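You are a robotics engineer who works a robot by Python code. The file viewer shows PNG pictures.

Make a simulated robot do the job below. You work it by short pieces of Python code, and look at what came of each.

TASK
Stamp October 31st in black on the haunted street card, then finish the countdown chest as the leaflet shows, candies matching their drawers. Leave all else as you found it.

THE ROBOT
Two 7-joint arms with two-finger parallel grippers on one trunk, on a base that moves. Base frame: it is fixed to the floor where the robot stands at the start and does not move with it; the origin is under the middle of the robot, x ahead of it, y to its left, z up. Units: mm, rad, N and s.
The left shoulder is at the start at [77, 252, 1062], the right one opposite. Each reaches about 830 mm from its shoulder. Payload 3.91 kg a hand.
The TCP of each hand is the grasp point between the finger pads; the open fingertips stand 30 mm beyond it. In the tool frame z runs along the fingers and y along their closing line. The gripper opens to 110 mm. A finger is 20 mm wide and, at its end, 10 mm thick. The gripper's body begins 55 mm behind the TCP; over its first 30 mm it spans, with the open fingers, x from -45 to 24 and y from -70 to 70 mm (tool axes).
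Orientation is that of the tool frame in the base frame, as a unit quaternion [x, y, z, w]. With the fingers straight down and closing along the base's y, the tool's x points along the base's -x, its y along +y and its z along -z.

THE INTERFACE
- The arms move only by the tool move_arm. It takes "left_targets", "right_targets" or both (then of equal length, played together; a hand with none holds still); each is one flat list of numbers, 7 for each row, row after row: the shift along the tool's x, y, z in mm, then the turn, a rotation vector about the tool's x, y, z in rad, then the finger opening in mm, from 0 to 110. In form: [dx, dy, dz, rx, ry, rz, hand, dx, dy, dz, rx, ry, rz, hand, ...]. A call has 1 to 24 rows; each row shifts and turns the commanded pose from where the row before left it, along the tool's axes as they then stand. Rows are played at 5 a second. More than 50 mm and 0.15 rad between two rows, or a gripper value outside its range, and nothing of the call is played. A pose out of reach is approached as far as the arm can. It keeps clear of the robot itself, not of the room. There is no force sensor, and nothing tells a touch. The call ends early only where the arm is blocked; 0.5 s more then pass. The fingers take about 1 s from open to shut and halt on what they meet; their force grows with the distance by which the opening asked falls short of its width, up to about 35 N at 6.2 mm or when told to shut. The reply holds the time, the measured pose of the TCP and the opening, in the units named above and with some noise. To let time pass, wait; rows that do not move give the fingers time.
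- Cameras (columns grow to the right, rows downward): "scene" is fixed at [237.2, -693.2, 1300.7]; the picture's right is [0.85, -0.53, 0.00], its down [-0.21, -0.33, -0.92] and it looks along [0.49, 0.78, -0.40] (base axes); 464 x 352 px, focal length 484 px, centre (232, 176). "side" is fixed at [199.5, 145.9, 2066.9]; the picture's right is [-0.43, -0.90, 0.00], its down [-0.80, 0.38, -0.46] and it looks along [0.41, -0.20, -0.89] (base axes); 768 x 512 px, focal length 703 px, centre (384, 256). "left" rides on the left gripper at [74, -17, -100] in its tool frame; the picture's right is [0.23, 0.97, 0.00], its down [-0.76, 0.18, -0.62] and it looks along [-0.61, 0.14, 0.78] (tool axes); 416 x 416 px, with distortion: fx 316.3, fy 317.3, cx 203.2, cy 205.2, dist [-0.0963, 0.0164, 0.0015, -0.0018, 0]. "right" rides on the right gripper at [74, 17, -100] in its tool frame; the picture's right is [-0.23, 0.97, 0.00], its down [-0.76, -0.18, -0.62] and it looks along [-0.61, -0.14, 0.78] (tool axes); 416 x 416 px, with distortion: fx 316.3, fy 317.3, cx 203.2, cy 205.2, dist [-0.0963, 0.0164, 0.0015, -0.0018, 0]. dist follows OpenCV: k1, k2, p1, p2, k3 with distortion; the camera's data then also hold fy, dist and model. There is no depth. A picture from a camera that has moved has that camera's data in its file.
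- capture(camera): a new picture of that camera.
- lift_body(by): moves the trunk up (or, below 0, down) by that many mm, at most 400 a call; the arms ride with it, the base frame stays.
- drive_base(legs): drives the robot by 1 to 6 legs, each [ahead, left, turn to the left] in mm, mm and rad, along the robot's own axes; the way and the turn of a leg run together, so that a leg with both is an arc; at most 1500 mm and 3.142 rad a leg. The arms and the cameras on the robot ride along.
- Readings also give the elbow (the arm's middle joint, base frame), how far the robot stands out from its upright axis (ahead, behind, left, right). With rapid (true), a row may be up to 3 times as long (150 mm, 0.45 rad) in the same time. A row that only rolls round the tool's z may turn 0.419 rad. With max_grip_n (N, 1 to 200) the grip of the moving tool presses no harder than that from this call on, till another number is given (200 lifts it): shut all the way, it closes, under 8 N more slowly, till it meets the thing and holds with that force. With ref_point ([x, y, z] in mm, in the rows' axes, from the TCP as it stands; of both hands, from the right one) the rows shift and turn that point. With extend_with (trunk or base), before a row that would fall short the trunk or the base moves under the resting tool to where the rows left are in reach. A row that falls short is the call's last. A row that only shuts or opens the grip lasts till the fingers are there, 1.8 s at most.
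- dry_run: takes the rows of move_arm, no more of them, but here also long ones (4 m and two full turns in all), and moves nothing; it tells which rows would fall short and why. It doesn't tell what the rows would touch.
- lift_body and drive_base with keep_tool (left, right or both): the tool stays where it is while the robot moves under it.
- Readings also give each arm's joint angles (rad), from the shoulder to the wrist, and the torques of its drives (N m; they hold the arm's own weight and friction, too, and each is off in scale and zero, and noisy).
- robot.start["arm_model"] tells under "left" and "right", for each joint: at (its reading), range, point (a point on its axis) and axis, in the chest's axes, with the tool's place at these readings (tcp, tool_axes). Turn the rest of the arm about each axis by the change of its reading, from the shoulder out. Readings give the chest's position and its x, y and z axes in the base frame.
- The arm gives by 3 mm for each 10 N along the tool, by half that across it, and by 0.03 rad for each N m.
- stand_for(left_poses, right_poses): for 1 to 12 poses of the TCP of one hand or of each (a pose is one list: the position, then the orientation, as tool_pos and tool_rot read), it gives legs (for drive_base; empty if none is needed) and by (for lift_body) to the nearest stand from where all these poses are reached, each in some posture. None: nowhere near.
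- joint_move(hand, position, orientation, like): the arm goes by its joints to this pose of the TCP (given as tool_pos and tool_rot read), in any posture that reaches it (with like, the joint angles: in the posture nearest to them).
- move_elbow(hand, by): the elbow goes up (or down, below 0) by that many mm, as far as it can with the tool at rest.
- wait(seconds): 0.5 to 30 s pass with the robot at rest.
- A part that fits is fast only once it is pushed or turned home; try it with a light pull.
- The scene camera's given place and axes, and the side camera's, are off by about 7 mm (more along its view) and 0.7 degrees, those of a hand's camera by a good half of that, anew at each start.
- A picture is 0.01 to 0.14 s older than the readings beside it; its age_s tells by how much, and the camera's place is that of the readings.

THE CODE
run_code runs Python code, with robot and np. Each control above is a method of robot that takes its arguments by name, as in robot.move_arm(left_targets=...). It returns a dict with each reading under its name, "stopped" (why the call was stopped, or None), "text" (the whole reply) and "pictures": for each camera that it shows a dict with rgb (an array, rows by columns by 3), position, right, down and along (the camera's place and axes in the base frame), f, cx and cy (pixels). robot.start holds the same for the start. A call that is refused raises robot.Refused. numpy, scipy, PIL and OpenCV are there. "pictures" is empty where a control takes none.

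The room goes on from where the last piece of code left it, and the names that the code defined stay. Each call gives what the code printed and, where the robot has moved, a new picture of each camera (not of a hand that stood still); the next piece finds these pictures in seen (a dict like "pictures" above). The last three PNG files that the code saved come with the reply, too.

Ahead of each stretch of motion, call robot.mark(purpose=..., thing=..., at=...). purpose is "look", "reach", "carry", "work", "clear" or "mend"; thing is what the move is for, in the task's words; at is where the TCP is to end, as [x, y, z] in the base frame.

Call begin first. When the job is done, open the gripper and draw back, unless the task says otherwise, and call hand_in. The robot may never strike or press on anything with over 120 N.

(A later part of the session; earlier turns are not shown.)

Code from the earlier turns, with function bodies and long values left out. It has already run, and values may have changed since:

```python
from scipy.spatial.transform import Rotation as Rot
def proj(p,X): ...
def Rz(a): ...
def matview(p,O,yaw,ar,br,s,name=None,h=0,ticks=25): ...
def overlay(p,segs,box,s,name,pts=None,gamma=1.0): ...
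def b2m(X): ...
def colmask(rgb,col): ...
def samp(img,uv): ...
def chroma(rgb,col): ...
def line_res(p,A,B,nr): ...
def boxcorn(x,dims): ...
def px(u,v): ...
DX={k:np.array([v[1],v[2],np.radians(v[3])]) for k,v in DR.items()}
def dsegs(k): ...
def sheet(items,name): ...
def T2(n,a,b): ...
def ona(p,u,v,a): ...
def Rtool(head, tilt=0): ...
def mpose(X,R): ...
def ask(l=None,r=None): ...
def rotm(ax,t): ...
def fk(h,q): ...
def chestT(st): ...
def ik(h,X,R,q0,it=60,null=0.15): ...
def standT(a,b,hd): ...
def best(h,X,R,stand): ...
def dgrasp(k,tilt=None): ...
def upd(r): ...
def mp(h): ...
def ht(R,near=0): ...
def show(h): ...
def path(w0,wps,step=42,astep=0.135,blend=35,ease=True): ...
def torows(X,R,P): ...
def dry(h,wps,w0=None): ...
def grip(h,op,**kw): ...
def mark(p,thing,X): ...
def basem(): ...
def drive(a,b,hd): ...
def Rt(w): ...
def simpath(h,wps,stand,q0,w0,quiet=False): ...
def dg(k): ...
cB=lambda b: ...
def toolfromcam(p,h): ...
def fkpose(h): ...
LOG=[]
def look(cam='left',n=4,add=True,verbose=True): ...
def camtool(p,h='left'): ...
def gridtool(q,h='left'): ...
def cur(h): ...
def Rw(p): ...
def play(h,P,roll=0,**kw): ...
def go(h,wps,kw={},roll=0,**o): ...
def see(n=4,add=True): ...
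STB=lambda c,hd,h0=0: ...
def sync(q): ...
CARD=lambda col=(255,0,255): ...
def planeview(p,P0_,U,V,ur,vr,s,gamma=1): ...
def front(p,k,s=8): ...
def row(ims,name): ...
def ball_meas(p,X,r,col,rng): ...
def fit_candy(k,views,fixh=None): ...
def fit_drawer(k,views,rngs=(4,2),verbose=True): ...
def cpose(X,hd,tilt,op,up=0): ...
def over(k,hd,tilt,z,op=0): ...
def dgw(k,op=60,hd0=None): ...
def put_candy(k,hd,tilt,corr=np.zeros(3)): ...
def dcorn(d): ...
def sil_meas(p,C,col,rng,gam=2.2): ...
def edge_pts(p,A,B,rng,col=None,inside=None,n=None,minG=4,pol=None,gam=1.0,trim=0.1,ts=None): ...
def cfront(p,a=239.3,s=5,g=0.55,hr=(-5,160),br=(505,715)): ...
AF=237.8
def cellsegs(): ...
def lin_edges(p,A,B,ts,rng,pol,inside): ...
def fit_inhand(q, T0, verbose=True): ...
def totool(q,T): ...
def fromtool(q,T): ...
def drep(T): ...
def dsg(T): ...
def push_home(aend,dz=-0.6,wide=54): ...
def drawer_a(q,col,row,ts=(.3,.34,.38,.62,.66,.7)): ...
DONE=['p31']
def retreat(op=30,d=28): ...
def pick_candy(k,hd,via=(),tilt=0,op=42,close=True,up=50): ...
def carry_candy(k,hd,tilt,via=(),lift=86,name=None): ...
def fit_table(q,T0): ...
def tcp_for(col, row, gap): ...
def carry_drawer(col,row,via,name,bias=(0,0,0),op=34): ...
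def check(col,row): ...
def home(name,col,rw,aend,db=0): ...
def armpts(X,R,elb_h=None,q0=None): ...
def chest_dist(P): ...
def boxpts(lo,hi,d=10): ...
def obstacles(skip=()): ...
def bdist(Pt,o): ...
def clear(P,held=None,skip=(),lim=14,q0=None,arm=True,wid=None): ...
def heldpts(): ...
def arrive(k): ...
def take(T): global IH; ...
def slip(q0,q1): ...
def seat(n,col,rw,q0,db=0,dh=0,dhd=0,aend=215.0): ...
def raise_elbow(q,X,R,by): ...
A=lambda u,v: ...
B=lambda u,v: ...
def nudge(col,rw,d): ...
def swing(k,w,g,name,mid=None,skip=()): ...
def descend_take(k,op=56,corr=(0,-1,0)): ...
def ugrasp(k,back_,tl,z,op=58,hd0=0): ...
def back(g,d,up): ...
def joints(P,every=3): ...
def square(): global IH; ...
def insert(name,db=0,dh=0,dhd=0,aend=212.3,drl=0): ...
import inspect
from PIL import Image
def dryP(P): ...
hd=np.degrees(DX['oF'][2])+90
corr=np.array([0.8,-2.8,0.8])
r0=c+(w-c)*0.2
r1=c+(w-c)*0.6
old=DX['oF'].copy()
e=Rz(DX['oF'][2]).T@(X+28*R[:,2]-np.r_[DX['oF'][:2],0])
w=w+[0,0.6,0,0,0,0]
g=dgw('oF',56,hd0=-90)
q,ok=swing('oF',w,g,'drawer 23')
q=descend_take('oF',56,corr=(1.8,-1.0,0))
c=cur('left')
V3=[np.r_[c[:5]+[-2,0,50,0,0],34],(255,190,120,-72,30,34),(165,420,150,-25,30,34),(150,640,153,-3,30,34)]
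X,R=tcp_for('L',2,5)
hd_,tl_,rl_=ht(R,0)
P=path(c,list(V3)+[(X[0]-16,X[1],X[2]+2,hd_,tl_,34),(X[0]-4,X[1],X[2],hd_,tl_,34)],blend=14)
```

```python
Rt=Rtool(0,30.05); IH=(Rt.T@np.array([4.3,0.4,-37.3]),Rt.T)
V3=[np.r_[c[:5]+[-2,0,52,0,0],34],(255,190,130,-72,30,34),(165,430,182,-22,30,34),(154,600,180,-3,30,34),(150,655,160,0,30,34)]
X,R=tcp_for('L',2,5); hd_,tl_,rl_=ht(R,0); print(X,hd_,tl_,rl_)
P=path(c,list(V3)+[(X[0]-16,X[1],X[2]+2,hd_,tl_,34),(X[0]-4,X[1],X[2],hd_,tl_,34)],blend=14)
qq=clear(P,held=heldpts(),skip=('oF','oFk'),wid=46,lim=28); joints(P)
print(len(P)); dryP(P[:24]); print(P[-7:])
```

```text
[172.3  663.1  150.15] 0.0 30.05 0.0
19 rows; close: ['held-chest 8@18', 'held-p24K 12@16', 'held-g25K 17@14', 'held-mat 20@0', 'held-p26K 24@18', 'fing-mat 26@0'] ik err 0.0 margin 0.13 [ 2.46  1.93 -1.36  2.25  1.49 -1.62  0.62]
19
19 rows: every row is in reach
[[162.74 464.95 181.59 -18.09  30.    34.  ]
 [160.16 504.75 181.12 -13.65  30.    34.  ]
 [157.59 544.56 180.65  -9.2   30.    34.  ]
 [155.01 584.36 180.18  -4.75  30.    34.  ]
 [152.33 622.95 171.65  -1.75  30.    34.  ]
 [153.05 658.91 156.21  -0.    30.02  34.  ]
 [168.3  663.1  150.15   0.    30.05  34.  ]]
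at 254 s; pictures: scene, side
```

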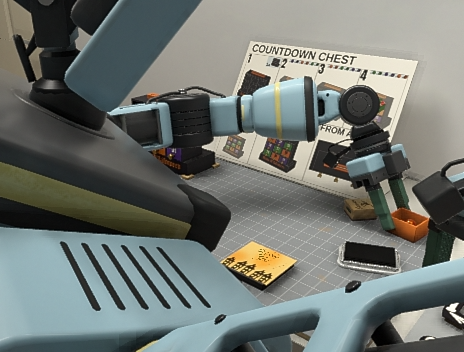

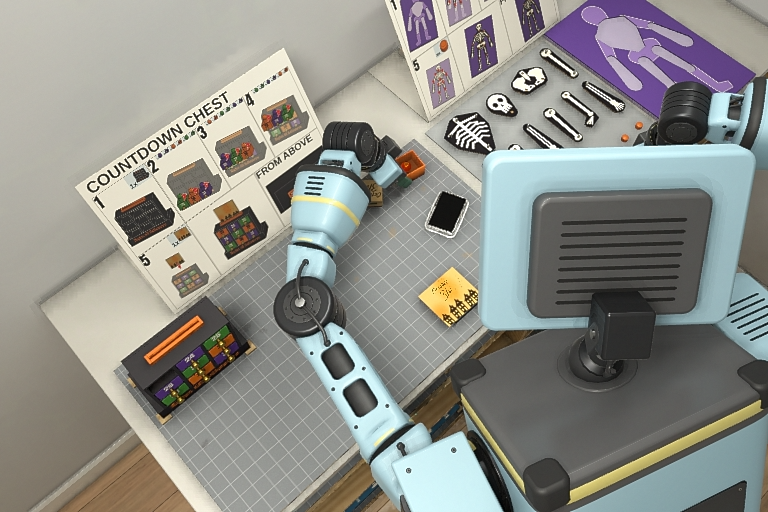

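```python
q,e=carry_drawer('L',2,V3,'drawer 23 to its cell',bias=(0,-0.8,0.9))
```

```text
left [173.05 666.62 152.68] head/tilt/roll [-0.21 29.99 -0.18] open 45.5 q [ 2.43  1.92 -1.34  2.23  1.5  -1.61  0.6 ] elbow [-149.  814.  174.] t 258.2
left None
 cmd  [172.3  662.3  151.05] [ 0.   30.05  0.  ]
 cam  [171.43 664.33 153.21] [-0.25 30.   -0.25]
 grid [171.43 664.33 153.21] [-0.25 30.   -0.25]
 drawer front-bottom [175.7  664.55 115.9 ] back-bottom [231.9  664.3  115.85] ypr [-0.25  0.05 -0.25]
 in-hand change [ 0.26 -0.06 -0.16] [-0.07  0.07  0.16] res [np.float64(-0.0), np.float64(0.04), np.float64(-0.06), np.float64(0.11), np.float64(0.02), np.float64(-0.07)]
 drawer front-bottom [175.96 664.48 115.74] back-bottom [232.16 664.4  115.62] ypr [-0.09  0.12 -0.32]
 back end off the cell [-5.77  0.85  2.89]
at 258 s; pictures: scene, left, side, a.png
```

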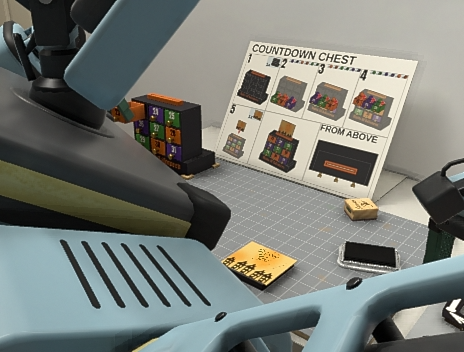

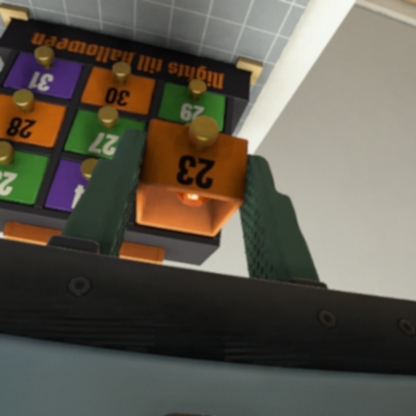

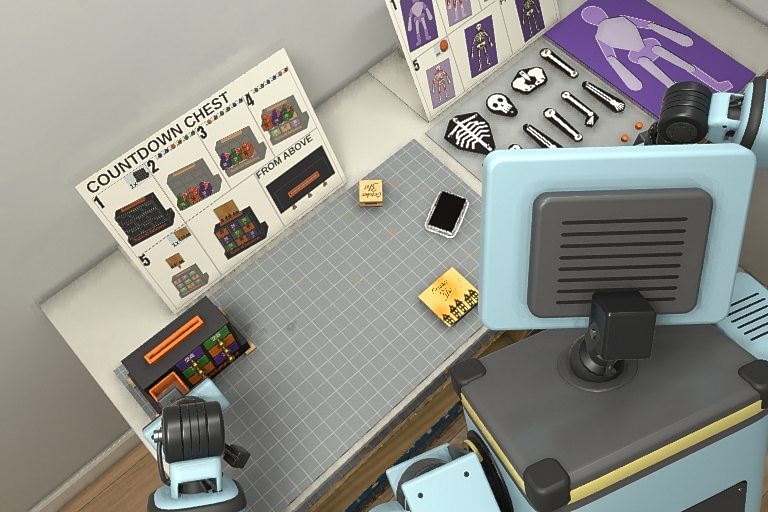

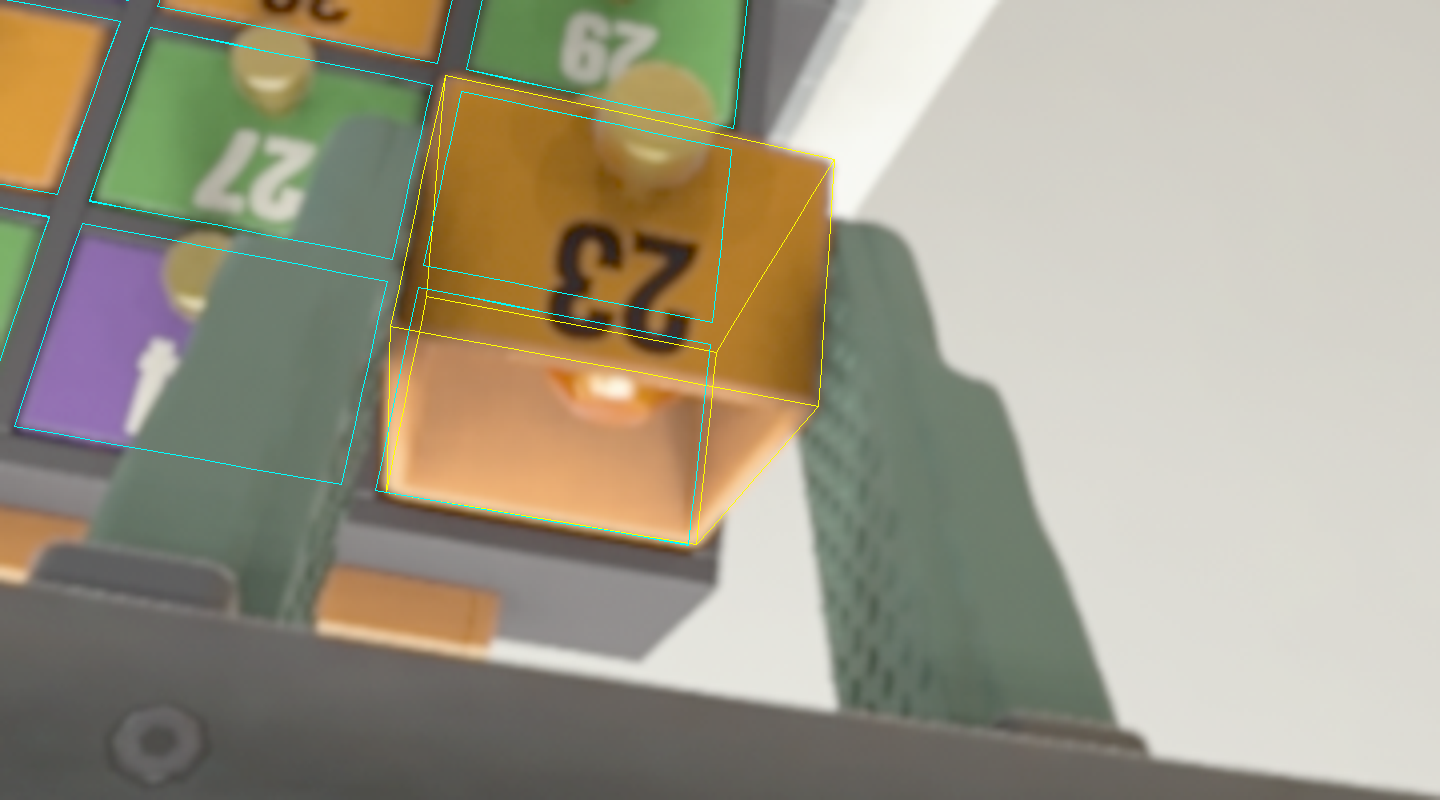

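```python
refs=[(i,L) for i,L in enumerate(LOG) if len(L['M'])>=15 and gridtool(L['q'])[0][0]>165 and gridtool(L['q'])[0][1]>540 and abs(ht(gridtool(L['q'])[1])[0])<5 and gridtool(L['q'])[0][2]>100]
for i,L in refs: print(i,len(L['M']),gridtool(L['q'])[0],gridtool(L['q'])[0]-camtool(L['p'])[0],np.array(ht(gridtool(L['q'])[1]))-np.array(ht(camtool(L['p'])[1])))
A=cfront(q,a=AF,s=5,hr=(15,165),g=0.5); A.save('a.png')
B=cfront(refs[-1][1]['q'],a=AF,s=5,hr=(15,165),g=0.5); B.save('b.png')
```

```text
41 88 [187.23 560.32 115.83] [-1.23 -0.19 -0.17] [-0.07 -0.24 -0.23]
42 87 [189.27 558.04 116.26] [ 0.93 -0.01 -0.4 ] [ 0.05 -0.06  0.08]
43 69 [221.7  557.52 115.83] [-0.33 -0.1  -0.72] [0.12 0.03 0.  ]
44 58 [180.42 558.84 108.54] [ 0.02 -1.31 -1.41] [0.07 0.01 0.01]
45 31 [213.33 558.51 108.35] [-0.29  0.13 -1.26] [ 0.04 -0.08  0.01]
51 39 [171.18 610.54 107.15] [-1.3  -0.1   1.12] [ 0.04 -0.13 -0.  ]
60 37 [180.16 663.87 112.32] [-0.88 -1.22 -0.69] [0.08 0.05 0.08]
61 37 [182.59 662.89 113.46] [-0.21 -0.94 -0.63] [ 0.16  0.09 -0.02]
62 23 [220.71 662.75 114.18] [ 0.19  0.09 -0.11] [ 0.02 -0.08 -0.02]
69 65 [171.25 560.3  147.36] [ 0.4   0.08 -0.34] [ 0.09 -0.08  0.02]
70 60 [173.15 558.36 148.74] [-1.21  0.49  0.82] [ 0.03 -0.07  0.03]
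71 30 [211.33 557.96 148.64] [-0.36 -0.36  0.14] [0.15 0.   0.04]
72 27 [213.27 558.43 147.93] [-1.85  0.44  0.37] [ 0.2  -0.    0.03]
79 35 [175.08 610.55 147.44] [-0.66 -0.5   0.01] [-0.03 -0.05  0.09]
at 258 s; pictures: a.png, b.png
```

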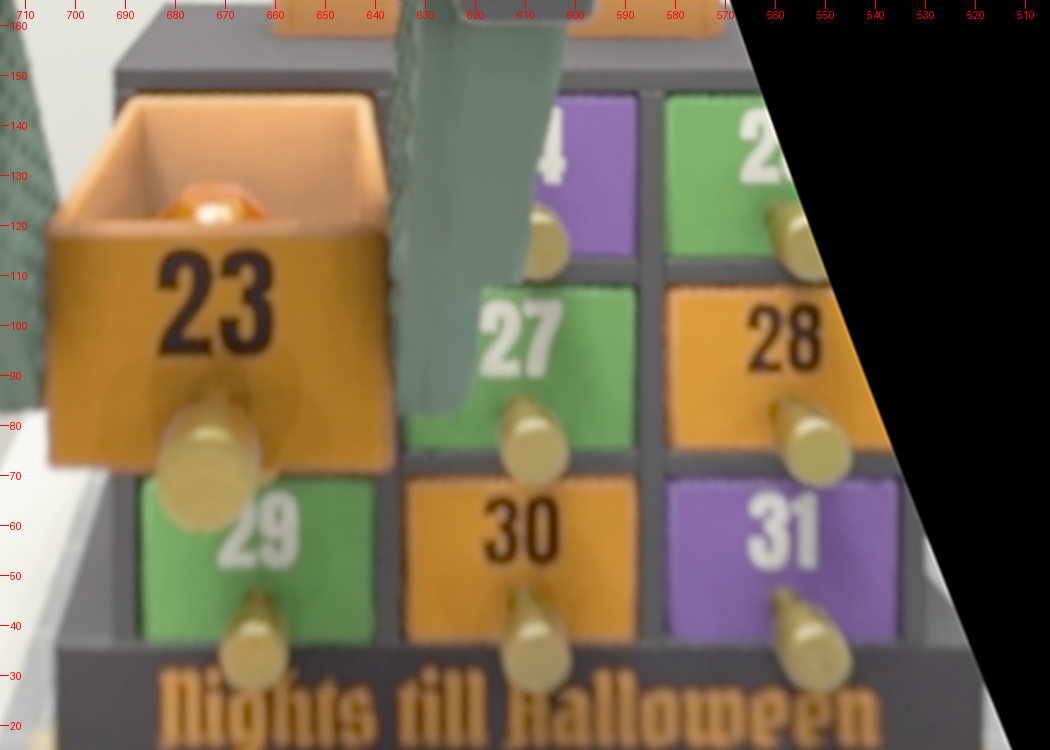

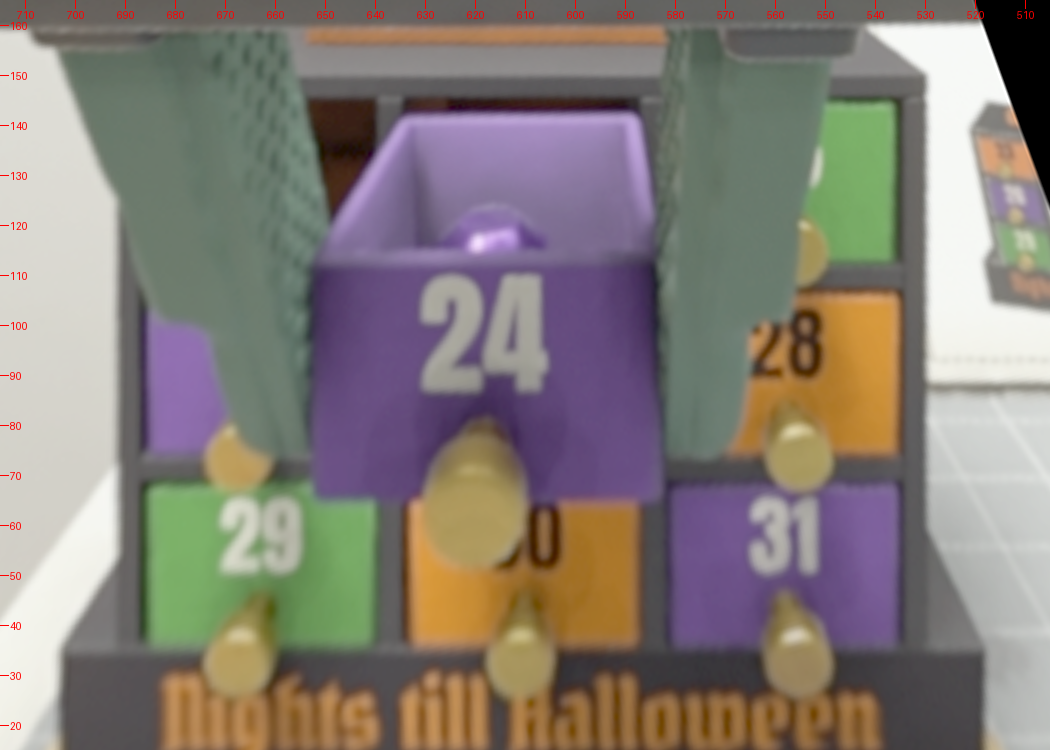

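```python
q=nudge('L',2,[3.0,-0.2,-2.0])
cfront(q,a=AF,s=8,hr=(95,165),br=(575,715),g=0.5).save('a.png')
```

```text
left None
 cmd  [175.3  662.1  149.05] [ 0.   30.05  0.  ]
 cam  [175.04 663.74 150.09] [-0.3  30.2  -0.31]
 grid [175.04 663.74 150.09] [-0.3  30.2  -0.31]
 drawer front-bottom [179.44 663.92 112.8 ] back-bottom [235.64 663.63 112.95] ypr [-0.29 -0.15 -0.31]
 back end off the cell [-2.16  0.13  0.1 ]
at 259 s; pictures: scene, left, side, a.png
```

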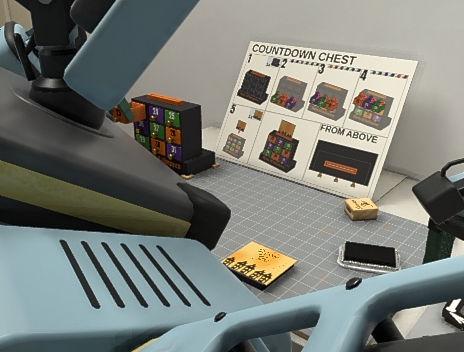

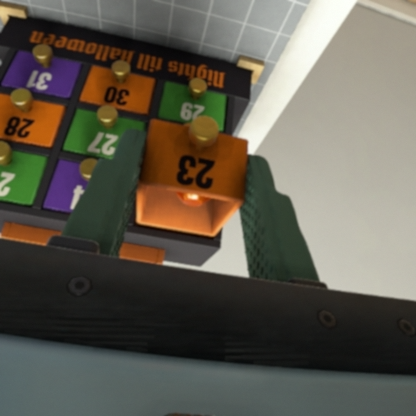

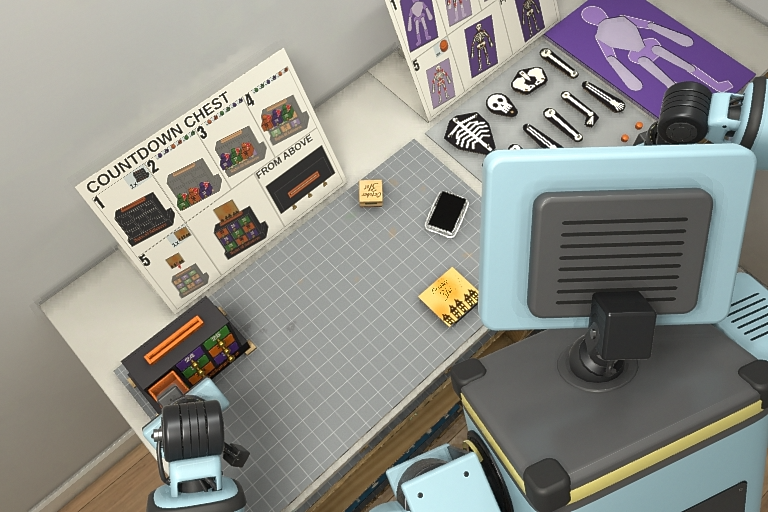

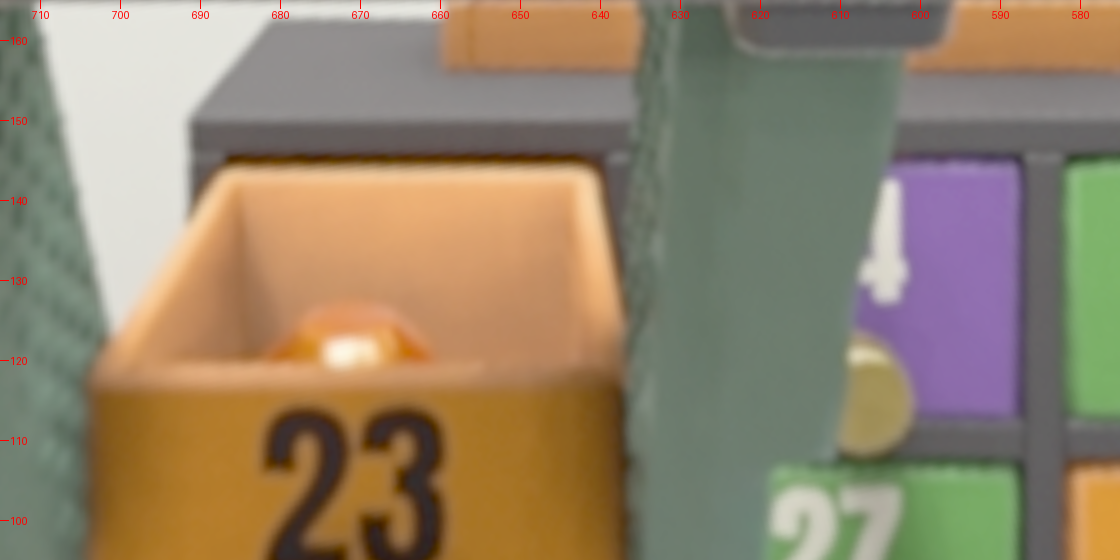

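```python
q=seat(23,'L',2,q,0.0,-0.1,0.15,aend=214.4)
```

```text
left [211.69 663.9  149.58] head/tilt/roll [-0.32 29.99 -0.15] open 45.2 q [ 2.38  1.83 -1.36  2.11  1.45 -1.55  0.59] elbow [-120.  816.  181.] t 260.6
left None
 cmd  [212.3  662.1  148.95] [ 0.15 30.05  0.  ]
 cam  [212.81 663.63 150.19] [-0.26 30.14 -0.21]
 grid [212.81 663.63 150.19] [-0.26 30.14 -0.21]
 drawer front-bottom [217.17 663.87 112.9 ] back-bottom [273.37 663.62 112.98] ypr [-0.26 -0.09 -0.21]
 dtorque [ 0.71  1.02 -0.94 -0.77 -0.39 -0.08 -0.06]
 slip px 0 -1 0.88
left [214.02 664.64 149.58] head/tilt/roll [-0.22 29.85 -0.15] open 24.8 q [ 2.42  1.82 -1.4   2.11  1.45 -1.56  0.59] elbow [-117.  815.  182.] t 265.3
left None
 cmd  [214.4  662.1  148.35] [ 0.15 30.05  0.  ]
 cam  [214.04 663.21 150.13] [-0.22 29.95 -0.15]
 grid [214.04 663.21 150.13] [-0.22 29.95 -0.15]
 dtorque [ 1.1  -1.58  1.9   0.89  0.    0.68  0.03]
at 265 s; pictures: scene, left, side, a.png
```

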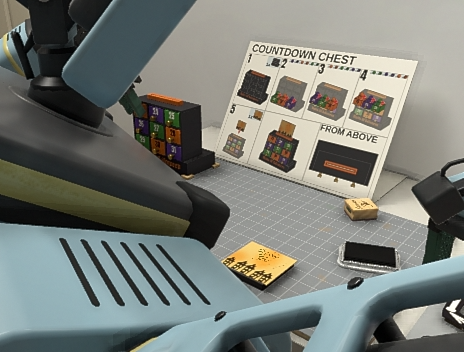

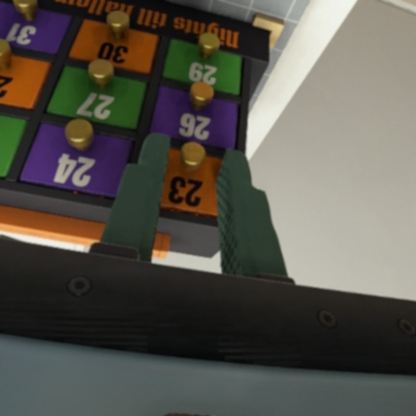

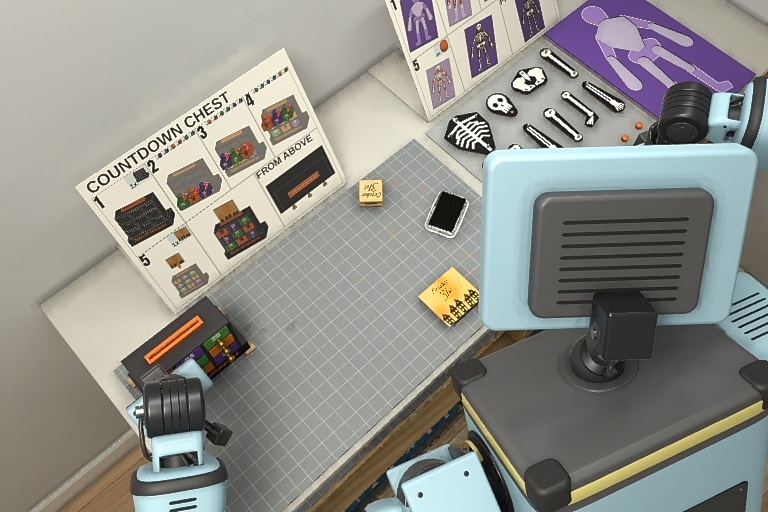

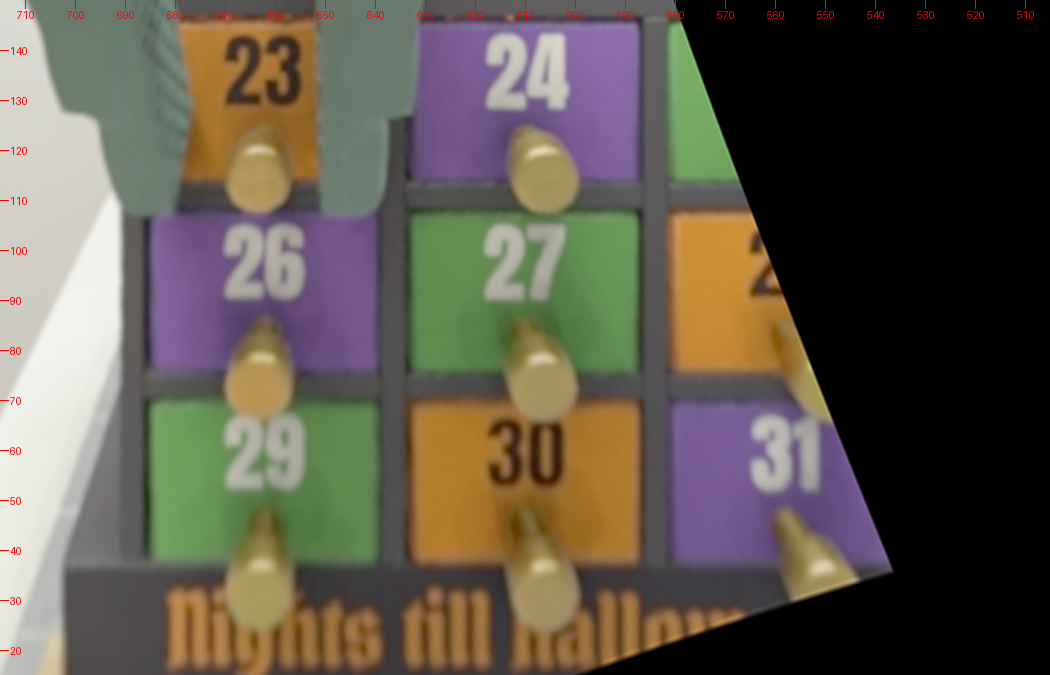

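```python
DONE.append('oF')
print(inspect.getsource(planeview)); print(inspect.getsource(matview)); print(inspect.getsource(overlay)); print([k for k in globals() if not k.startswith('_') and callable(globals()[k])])
```

```text
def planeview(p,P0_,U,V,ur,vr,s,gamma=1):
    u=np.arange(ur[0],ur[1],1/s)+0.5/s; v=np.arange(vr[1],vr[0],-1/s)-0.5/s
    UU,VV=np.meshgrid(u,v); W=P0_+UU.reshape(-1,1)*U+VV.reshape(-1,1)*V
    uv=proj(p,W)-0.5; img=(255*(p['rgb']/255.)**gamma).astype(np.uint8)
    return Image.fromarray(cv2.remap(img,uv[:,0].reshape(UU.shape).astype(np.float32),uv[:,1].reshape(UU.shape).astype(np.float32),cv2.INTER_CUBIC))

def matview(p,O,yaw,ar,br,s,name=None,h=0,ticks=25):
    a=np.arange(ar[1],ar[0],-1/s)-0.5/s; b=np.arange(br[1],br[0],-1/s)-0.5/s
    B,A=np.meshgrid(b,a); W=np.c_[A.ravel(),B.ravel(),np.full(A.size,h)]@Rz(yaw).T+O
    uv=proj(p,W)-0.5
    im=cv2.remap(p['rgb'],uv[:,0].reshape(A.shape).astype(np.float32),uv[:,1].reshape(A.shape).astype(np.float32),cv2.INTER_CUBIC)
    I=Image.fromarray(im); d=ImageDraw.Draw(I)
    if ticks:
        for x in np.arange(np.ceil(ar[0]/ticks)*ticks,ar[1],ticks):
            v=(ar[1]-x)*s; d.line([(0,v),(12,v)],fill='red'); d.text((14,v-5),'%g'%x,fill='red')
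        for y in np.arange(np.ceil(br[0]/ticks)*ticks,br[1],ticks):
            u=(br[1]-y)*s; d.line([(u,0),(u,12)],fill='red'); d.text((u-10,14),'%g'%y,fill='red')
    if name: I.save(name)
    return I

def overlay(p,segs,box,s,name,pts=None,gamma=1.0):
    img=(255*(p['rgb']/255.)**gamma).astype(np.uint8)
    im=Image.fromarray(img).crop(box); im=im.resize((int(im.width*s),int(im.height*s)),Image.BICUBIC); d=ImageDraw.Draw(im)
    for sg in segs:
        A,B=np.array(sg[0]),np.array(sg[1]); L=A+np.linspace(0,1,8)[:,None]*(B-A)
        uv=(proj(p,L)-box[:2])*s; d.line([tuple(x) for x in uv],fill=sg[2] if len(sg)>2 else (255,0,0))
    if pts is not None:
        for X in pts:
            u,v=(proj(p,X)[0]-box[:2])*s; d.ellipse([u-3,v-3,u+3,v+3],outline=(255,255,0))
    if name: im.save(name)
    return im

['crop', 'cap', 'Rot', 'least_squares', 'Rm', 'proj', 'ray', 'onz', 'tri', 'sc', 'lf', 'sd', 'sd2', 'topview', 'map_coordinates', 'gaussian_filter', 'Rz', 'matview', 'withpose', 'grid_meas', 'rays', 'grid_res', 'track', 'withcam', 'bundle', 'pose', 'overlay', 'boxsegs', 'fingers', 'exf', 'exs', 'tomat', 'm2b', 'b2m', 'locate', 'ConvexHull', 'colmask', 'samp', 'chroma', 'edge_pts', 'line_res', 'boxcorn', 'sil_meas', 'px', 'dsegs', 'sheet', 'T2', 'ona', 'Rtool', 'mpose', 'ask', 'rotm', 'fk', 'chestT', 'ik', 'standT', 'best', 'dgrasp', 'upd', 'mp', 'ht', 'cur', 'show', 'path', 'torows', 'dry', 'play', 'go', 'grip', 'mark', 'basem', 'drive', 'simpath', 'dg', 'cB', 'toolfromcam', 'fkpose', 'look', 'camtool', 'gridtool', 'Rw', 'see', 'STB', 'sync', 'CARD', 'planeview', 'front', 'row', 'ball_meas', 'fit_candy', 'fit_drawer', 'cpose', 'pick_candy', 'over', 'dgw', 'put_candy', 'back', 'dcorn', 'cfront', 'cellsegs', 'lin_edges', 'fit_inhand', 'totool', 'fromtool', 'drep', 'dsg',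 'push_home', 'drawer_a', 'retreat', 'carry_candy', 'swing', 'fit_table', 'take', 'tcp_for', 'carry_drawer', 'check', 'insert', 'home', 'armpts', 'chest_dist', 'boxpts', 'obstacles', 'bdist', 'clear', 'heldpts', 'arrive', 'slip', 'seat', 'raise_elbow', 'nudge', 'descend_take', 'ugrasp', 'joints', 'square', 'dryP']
at 265 s; pictures: none, as the robot has not moved
```

```python
def visible(q,X):
    uv=proj(q,np.array(X))[0]; d=np.array(X)-q['position']
    return (d@q['along']>20) and 8<uv[0]<408 and 8<uv[1]<238+uv[0]*0.145, np.linalg.norm(d), np.degrees(np.arctan2(-d[2],np.hypot(*d[:2])))
for i,L in enumerate(LOG):
    try:
        v=[visible(L['q'],(266.6,b,160)) for b in (565,610,655)]
        if any(x[0] for x in v) and v[1][2]>14: print(i,[x[0] for x in v],round(v[1][1]),round(v[1][2]),L['q']['position'].round(),len(L['M']))
    except Exception as ex: print(i,ex)
Lf=Rot.from_rotvec([0,np.radians(30.3),0]).as_matrix(); P0=np.array([381.7,0,-3])
Xf=P0+Lf@[0,240,55]; print('leaf')
for i,L in enumerate(LOG):
    v=visible(L['q'],Xf)
    if v[0]: print(i,round(v[1]),L['q']['position'].round())
qs=look('side',16)
matview(qs,np.zeros(3),0,(225,310),(520,700),7,'a.png',h=160.3,ticks=10)
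```

```text
80 [np.True_, np.True_, np.True_] 173 14 [100. 597. 203.] 8
81 [np.True_, np.True_, np.True_] 170 15 [103. 599. 204.] 7
leaf
1 214 [258. 193. 189.]
10 217 [252. 203. 189.]
66 361 [ 70. 338. 121.]
side (556, np.float64(0.034), array([0.01, 0.02, 0.01]), array([ 0.27, -0.31,  0.43]))
at 265 s; pictures: a.png
```

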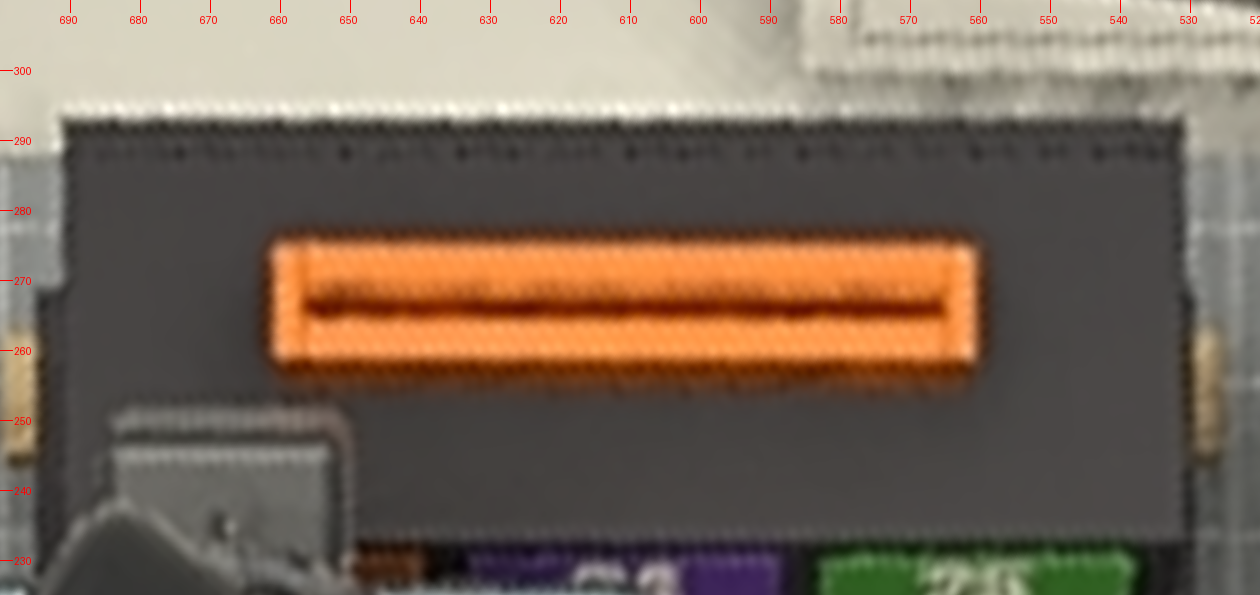

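```python
U=np.array([0,-1.,0]); V=Lf@[0,0,1.]
ims=[planeview(LOG[i]['q'],P0,U,V,(-310,-160),(10,110),7,1.0) for i in (1,10)]
I=Image.new('RGB',(1050,1400)); I.paste(ims[0],(0,0)); I.paste(ims[1],(0,700)); I.save('a.png')
for i,L in enumerate(LOG):
    v=[visible(L['q'],x) for x in ((23,192,13),(63,236,13),(63,147,13),(104,192,13))]
    if any(x[0] for x in v): print(i,[bool(x[0]) for x in v],round(v[1][1]),round(v[1][2]),L['q']['position'].round(),len(L['M']))
```

```text
0 [False, True, True, True] 290 69 [  4. 152. 285.] 157
7 [True, True, True, True] 176 58 [152. 206. 163.] 48
8 [True, True, True, True] 167 55 [154. 207. 150.] 43
46 [False, False, True, False] 247 29 [-67.  63. 133.] 17
47 [False, True, False, True] 168 64 [ 83. 165. 164.] 66
48 [False, True, True, True] 157 43 [ 83. 348. 121.] 67
49 [False, False, False, True] 125 33 [ 87. 338.  82.] 32
50 [False, False, False, True] 125 33 [ 87. 338.  81.] 38
at 265 s; pictures: a.png
```

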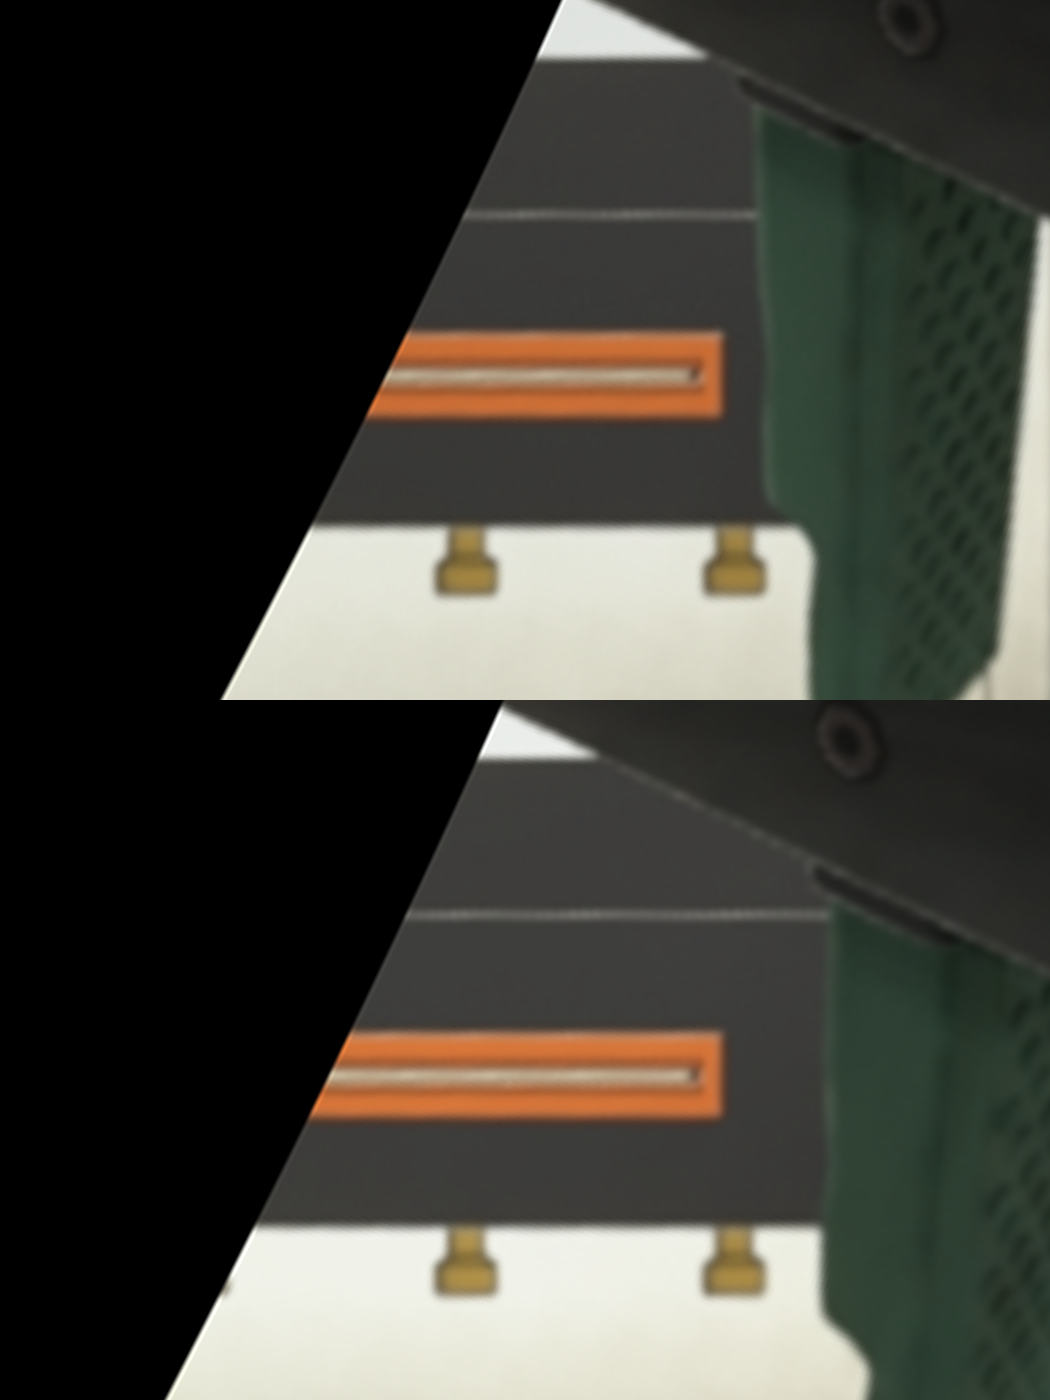

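```python
SLOT=np.array([267.2,610.9,150.0]); CC=np.array([63.15,191.8,11.9]); UP=43.0
def cardplan(t0):
    R0=Rtool(0.3,t0); hT=2.6+30*np.cos(np.radians(t0))+10*abs(np.sin(np.radians(t0))); zc=(hT-CC[2])/np.cos(np.radians(t0))
    G=CC+Rz(np.radians(0.3))@[UP-40.6,0,0]; g=np.r_[G-zc*R0[:,2],0.3,t0,104]
    R1=Rtool(0,t0+90); s=np.r_[SLOT+[0,0,UP]-zc*R1[:,2],0,t0+90,80]
    return g,s,zc
for t0 in (-15,-20,-25,-30,-35):
    g,s,zc=cardplan(t0); print('t0',t0,g,s,zc)
    W1=[retreat(40),(165,520,150,-3,20,70),(95,260,110,0,t0+8,104),g+[0,0,45,0,0,0],g]
    P=path(cur('left'),W1,blend=22); q1=clear(P,skip=('card',))
    W2=[np.r_[g[:5]+[0,0,40,0,0],80],(150,380,190,-8,t0+45,80),(s[0]-6,570,s[2]+45,0,s[4]-3,80),s+[0,0,30,0,0,0],s]
    P2=path(np.r_[g[:5],80],W2,blend=22); q2=clear(P2,skip=('card',),q0=q1,wid=89)
    dry('left',W1+W2)
```

```text
t0 -15 [ 71.52 191.84  34.17   0.3  -15.   104.  ] [244.93 610.9  198.97   0.    75.    80.  ] 23.051423446497456
15 rows; close: ['fing-mat 3@14', 'fing-oFK 11@0'] ik err 0.0 margin 0.19 [ 2.16  0.47 -1.53  1.91  1.87 -1.56  1.79]
15 rows; close: [] ik err 0.0 margin 0.03 [ 2.41  1.93 -1.57  2.44  0.65 -0.99  1.07]
10 rows: every row is in reach
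t0 -20 [ 73.67 191.86  34.21   0.3  -20.   104.  ] [244.89 610.9  201.12   0.    70.    80.  ] 23.742849058636043
15 rows; close: ['fing-mat 3@14', 'fing-oFK 11@0'] ik err 0.0 margin 0.19 [ 2.15  0.47 -1.53  1.86  1.94 -1.56  1.73]
15 rows; close: [] ik err 0.0 margin 0.08 [ 2.43  1.9  -1.51  2.41  0.8  -1.07  0.99]
10 rows: every row is in reach
t0 -25 [ 75.86 191.87  34.02   0.3  -25.   104.  ] [245.08 610.9  203.31   0.    65.    80.  ] 24.401661935198817
15 rows; close: ['fing-mat 3@14', 'fing-oFK 11@0'] ik err 0.0 margin 0.20 [ 2.13  0.47 -1.53  1.8   2.01 -1.57  1.68]
15 rows; close: [] ik err 0.0 margin 0.14 [ 2.44  1.86 -1.47  2.38  0.93 -1.16  0.92]
10 rows: every row is in reach
t0 -30 [ 78.07 191.88  33.58   0.3  -30.   104.  ] [245.52 610.9  205.52   0.    60.    80.  ] 25.03478768496922
15 rows; close: ['fing-mat 3@14', 'fing-oFK 11@0'] ik err 0.0 margin 0.19 [ 2.11  0.47 -1.53  1.75  2.08 -1.58  1.63]
15 rows; close: [] ik err 0.0 margin 0.18 [ 2.45  1.82 -1.43  2.33  1.04 -1.24  0.87]
10 rows: every row is in reach
t0 -35 [ 80.26 191.89  32.91   0.3  -35.   104.  ] [246.19 610.9  207.71   0.    55.    80.  ] 25.64887170661556
15 rows; close: ['fing-mat 3@14', 'fing-oFK 11@0'] ik err 0.0 margin 0.18 [ 2.09  0.47 -1.53  1.69  2.15 -1.6   1.58]
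15 rows; close: [] ik err 0.0 margin 0.16 [ 2.47  1.78 -1.4   2.28  1.14 -1.33  0.83]
10 rows: every row is in reach
at 265 s; pictures: scene, side
```

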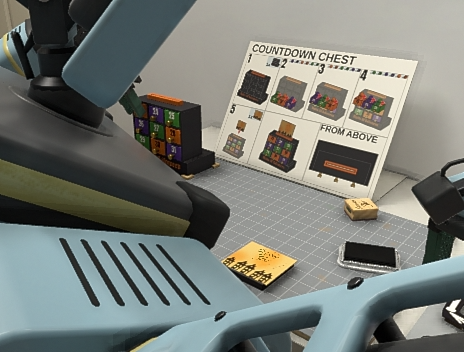

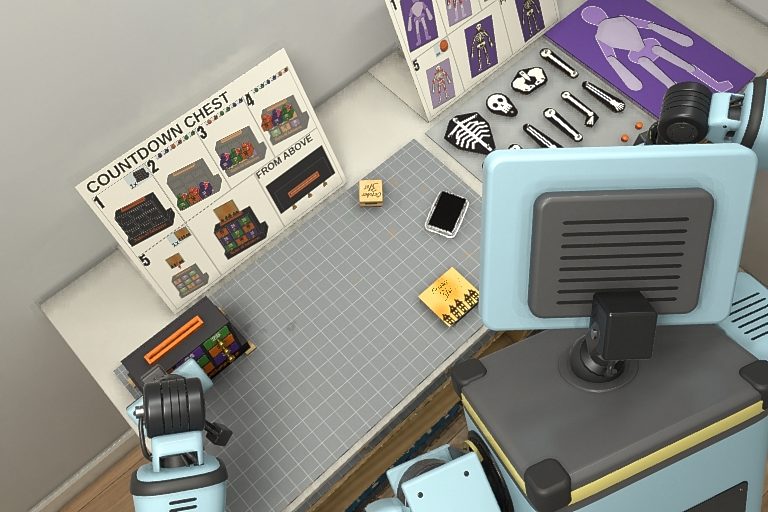

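```python
T0=-25; g,s,zc=cardplan(T0)
mark('reach','haunted street card',g)
W1=[retreat(36),(168,540,160,-3,20,60),(98,270,115,0,T0+8,104),g+[0,-1,42,0,0,0]]
P=path(cur('left'),W1,blend=22); clear(P,skip=('card',),lim=25); joints(P)
play('left',P); show('left'); q=see(8)
overlay(q,CARD(),(0,0,416,300),3,'a.png')
matview(q,np.zeros(3),0,(10,120),(135,250),8,'b.png',h=13.3,ticks=10)
```

```text
14 rows; close: ['fing-oFK 10@0', 'fing-p24K 17@0', 'fing-chest 21@0'] ik err 0.0 margin 0.17 [ 2.19  0.47 -1.48  1.79  2.08 -1.62  1.7 ]
left [ 76.54 195.4   76.48] head/tilt/roll [  0.05 -24.92  -0.17] open 104.1 q [ 2.19  0.48 -1.48  1.8   2.08 -1.62  1.7 ] elbow [157. 499. 216.] t 268.7
left (47, np.float64(0.043), array([0.13, 0.08, 0.13]), array([-0.57, -0.29, -0.2 ]))
 cmd  [ 75.86 190.87  76.02] [  0.3 -25.    0. ]
 cam  [ 77.53 193.19  77.44] [  0.02 -24.93  -0.23]
 grid [ 76.76 193.24  77.23] [  0.15 -25.01  -0.1 ]
at 269 s; pictures: scene, left, side, a.png, b.png
```

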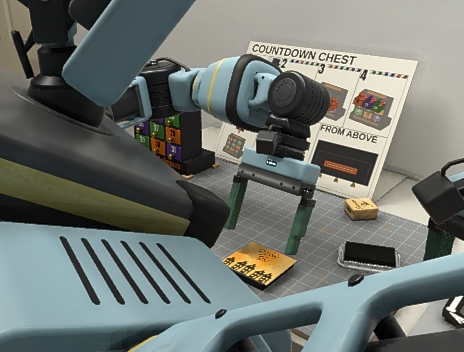

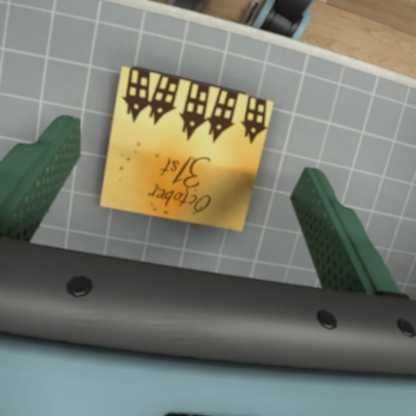

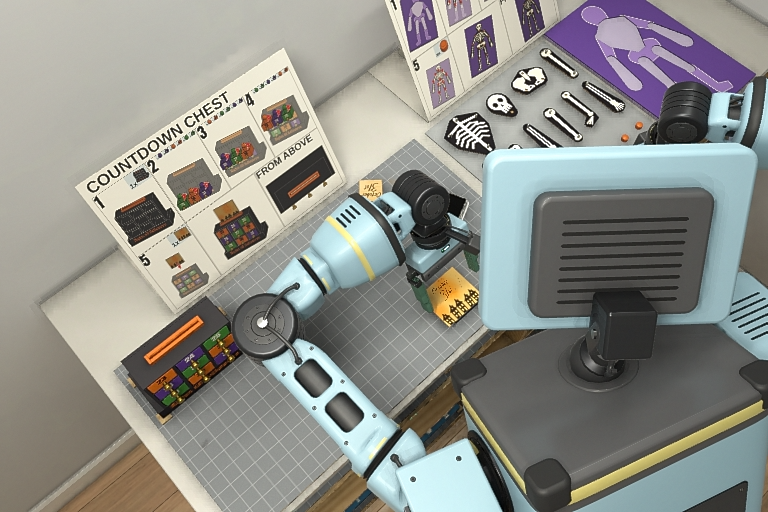

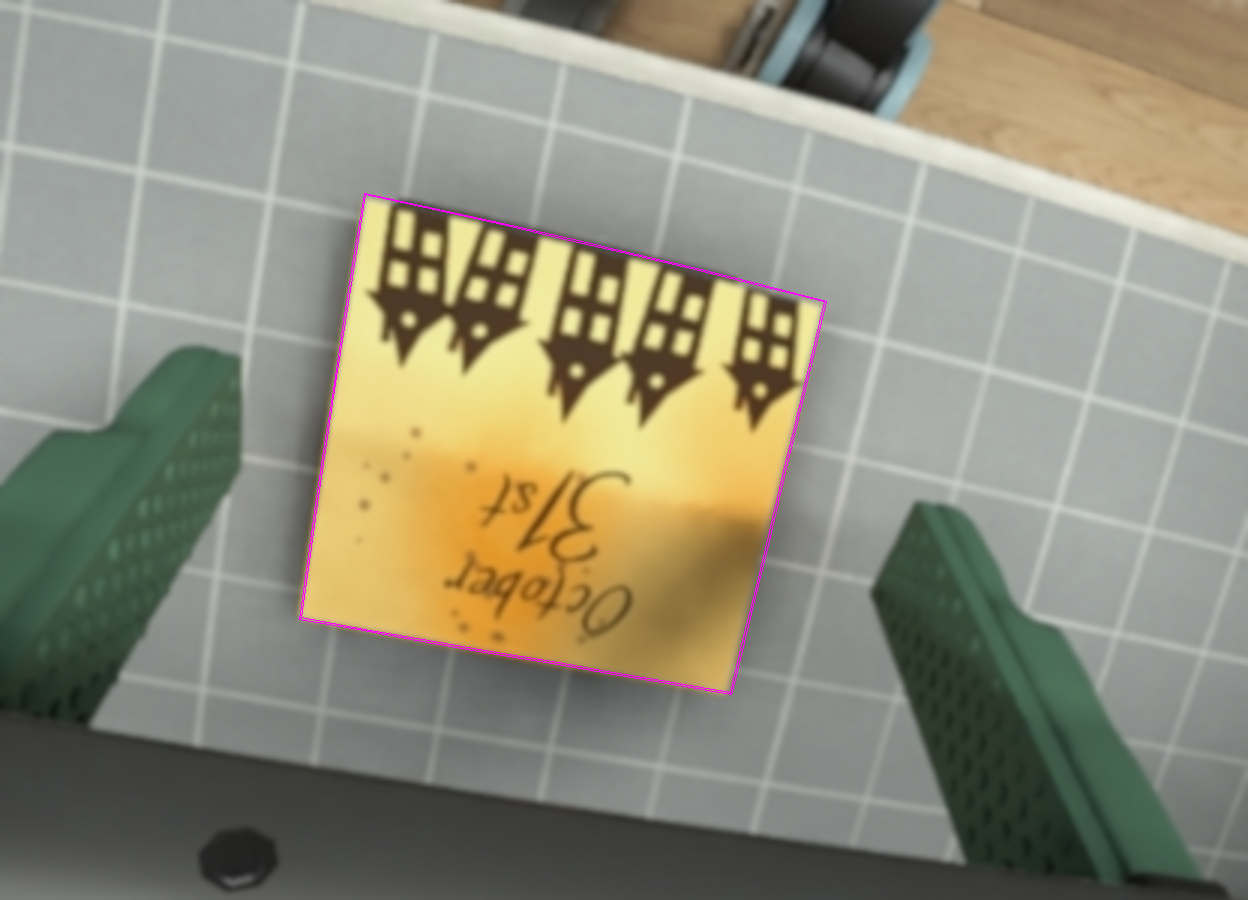

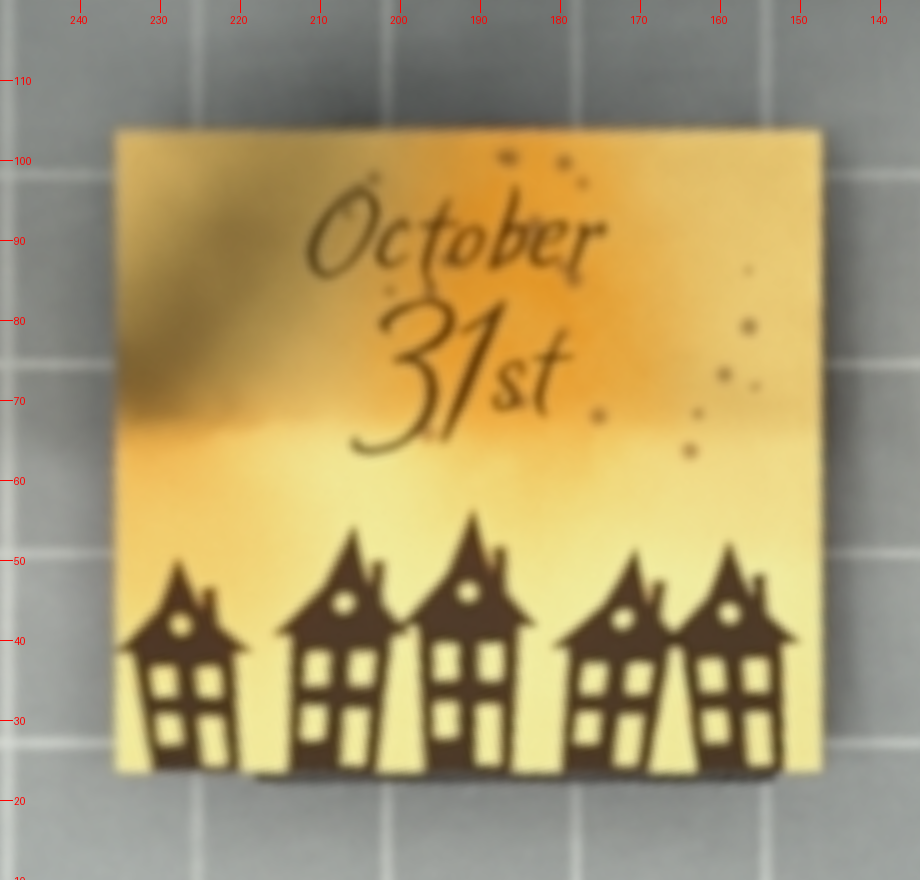

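```python
QCARD=q
CC=np.array([63.65,191.35,11.9]); g=np.array([75.6,189.7,33.8,0.2,T0,104])
go('left',[g],step=22); q=see(8); X,R=gridtool(q)
print('card centre in tool',R.T@(CC-X)); print('lowest tip',(X+R@[-10,0,30])[2],(X+R@[10,0,30])[2])
overlay(q,CARD(),(0,0,416,300),3,'a.png')
matview(q,np.zeros(3),0,(10,120),(125,260),8,'b.png',h=13.3,ticks=10)
```

```text
left [ 75.51 194.77  33.78] head/tilt/roll [  0.19 -24.82  -0.28] open 104.1 q [ 2.14  0.48 -1.54  1.82  2.02 -1.56  1.67] elbow [154. 506. 196.] t 269.7
left (23, np.float64(0.355), array([ 1.09,  1.94, -0.17]), array([ 5.49, -2.39, -2.05]))
 cmd  [ 75.6 189.7  33.8] [  0.2 -25.    0. ]
 cam  [ 76.36 192.53  35.02] [  0.16 -24.93  -0.29]
 grid [ 77.76 192.38  32.42] [ -0.02 -26.87   0.79]
card centre in tool [ 3.32 -1.32 24.67]
lowest tip 1.146751960248146 10.184736219053164
at 270 s; pictures: scene, left, side, a.png, b.png
```

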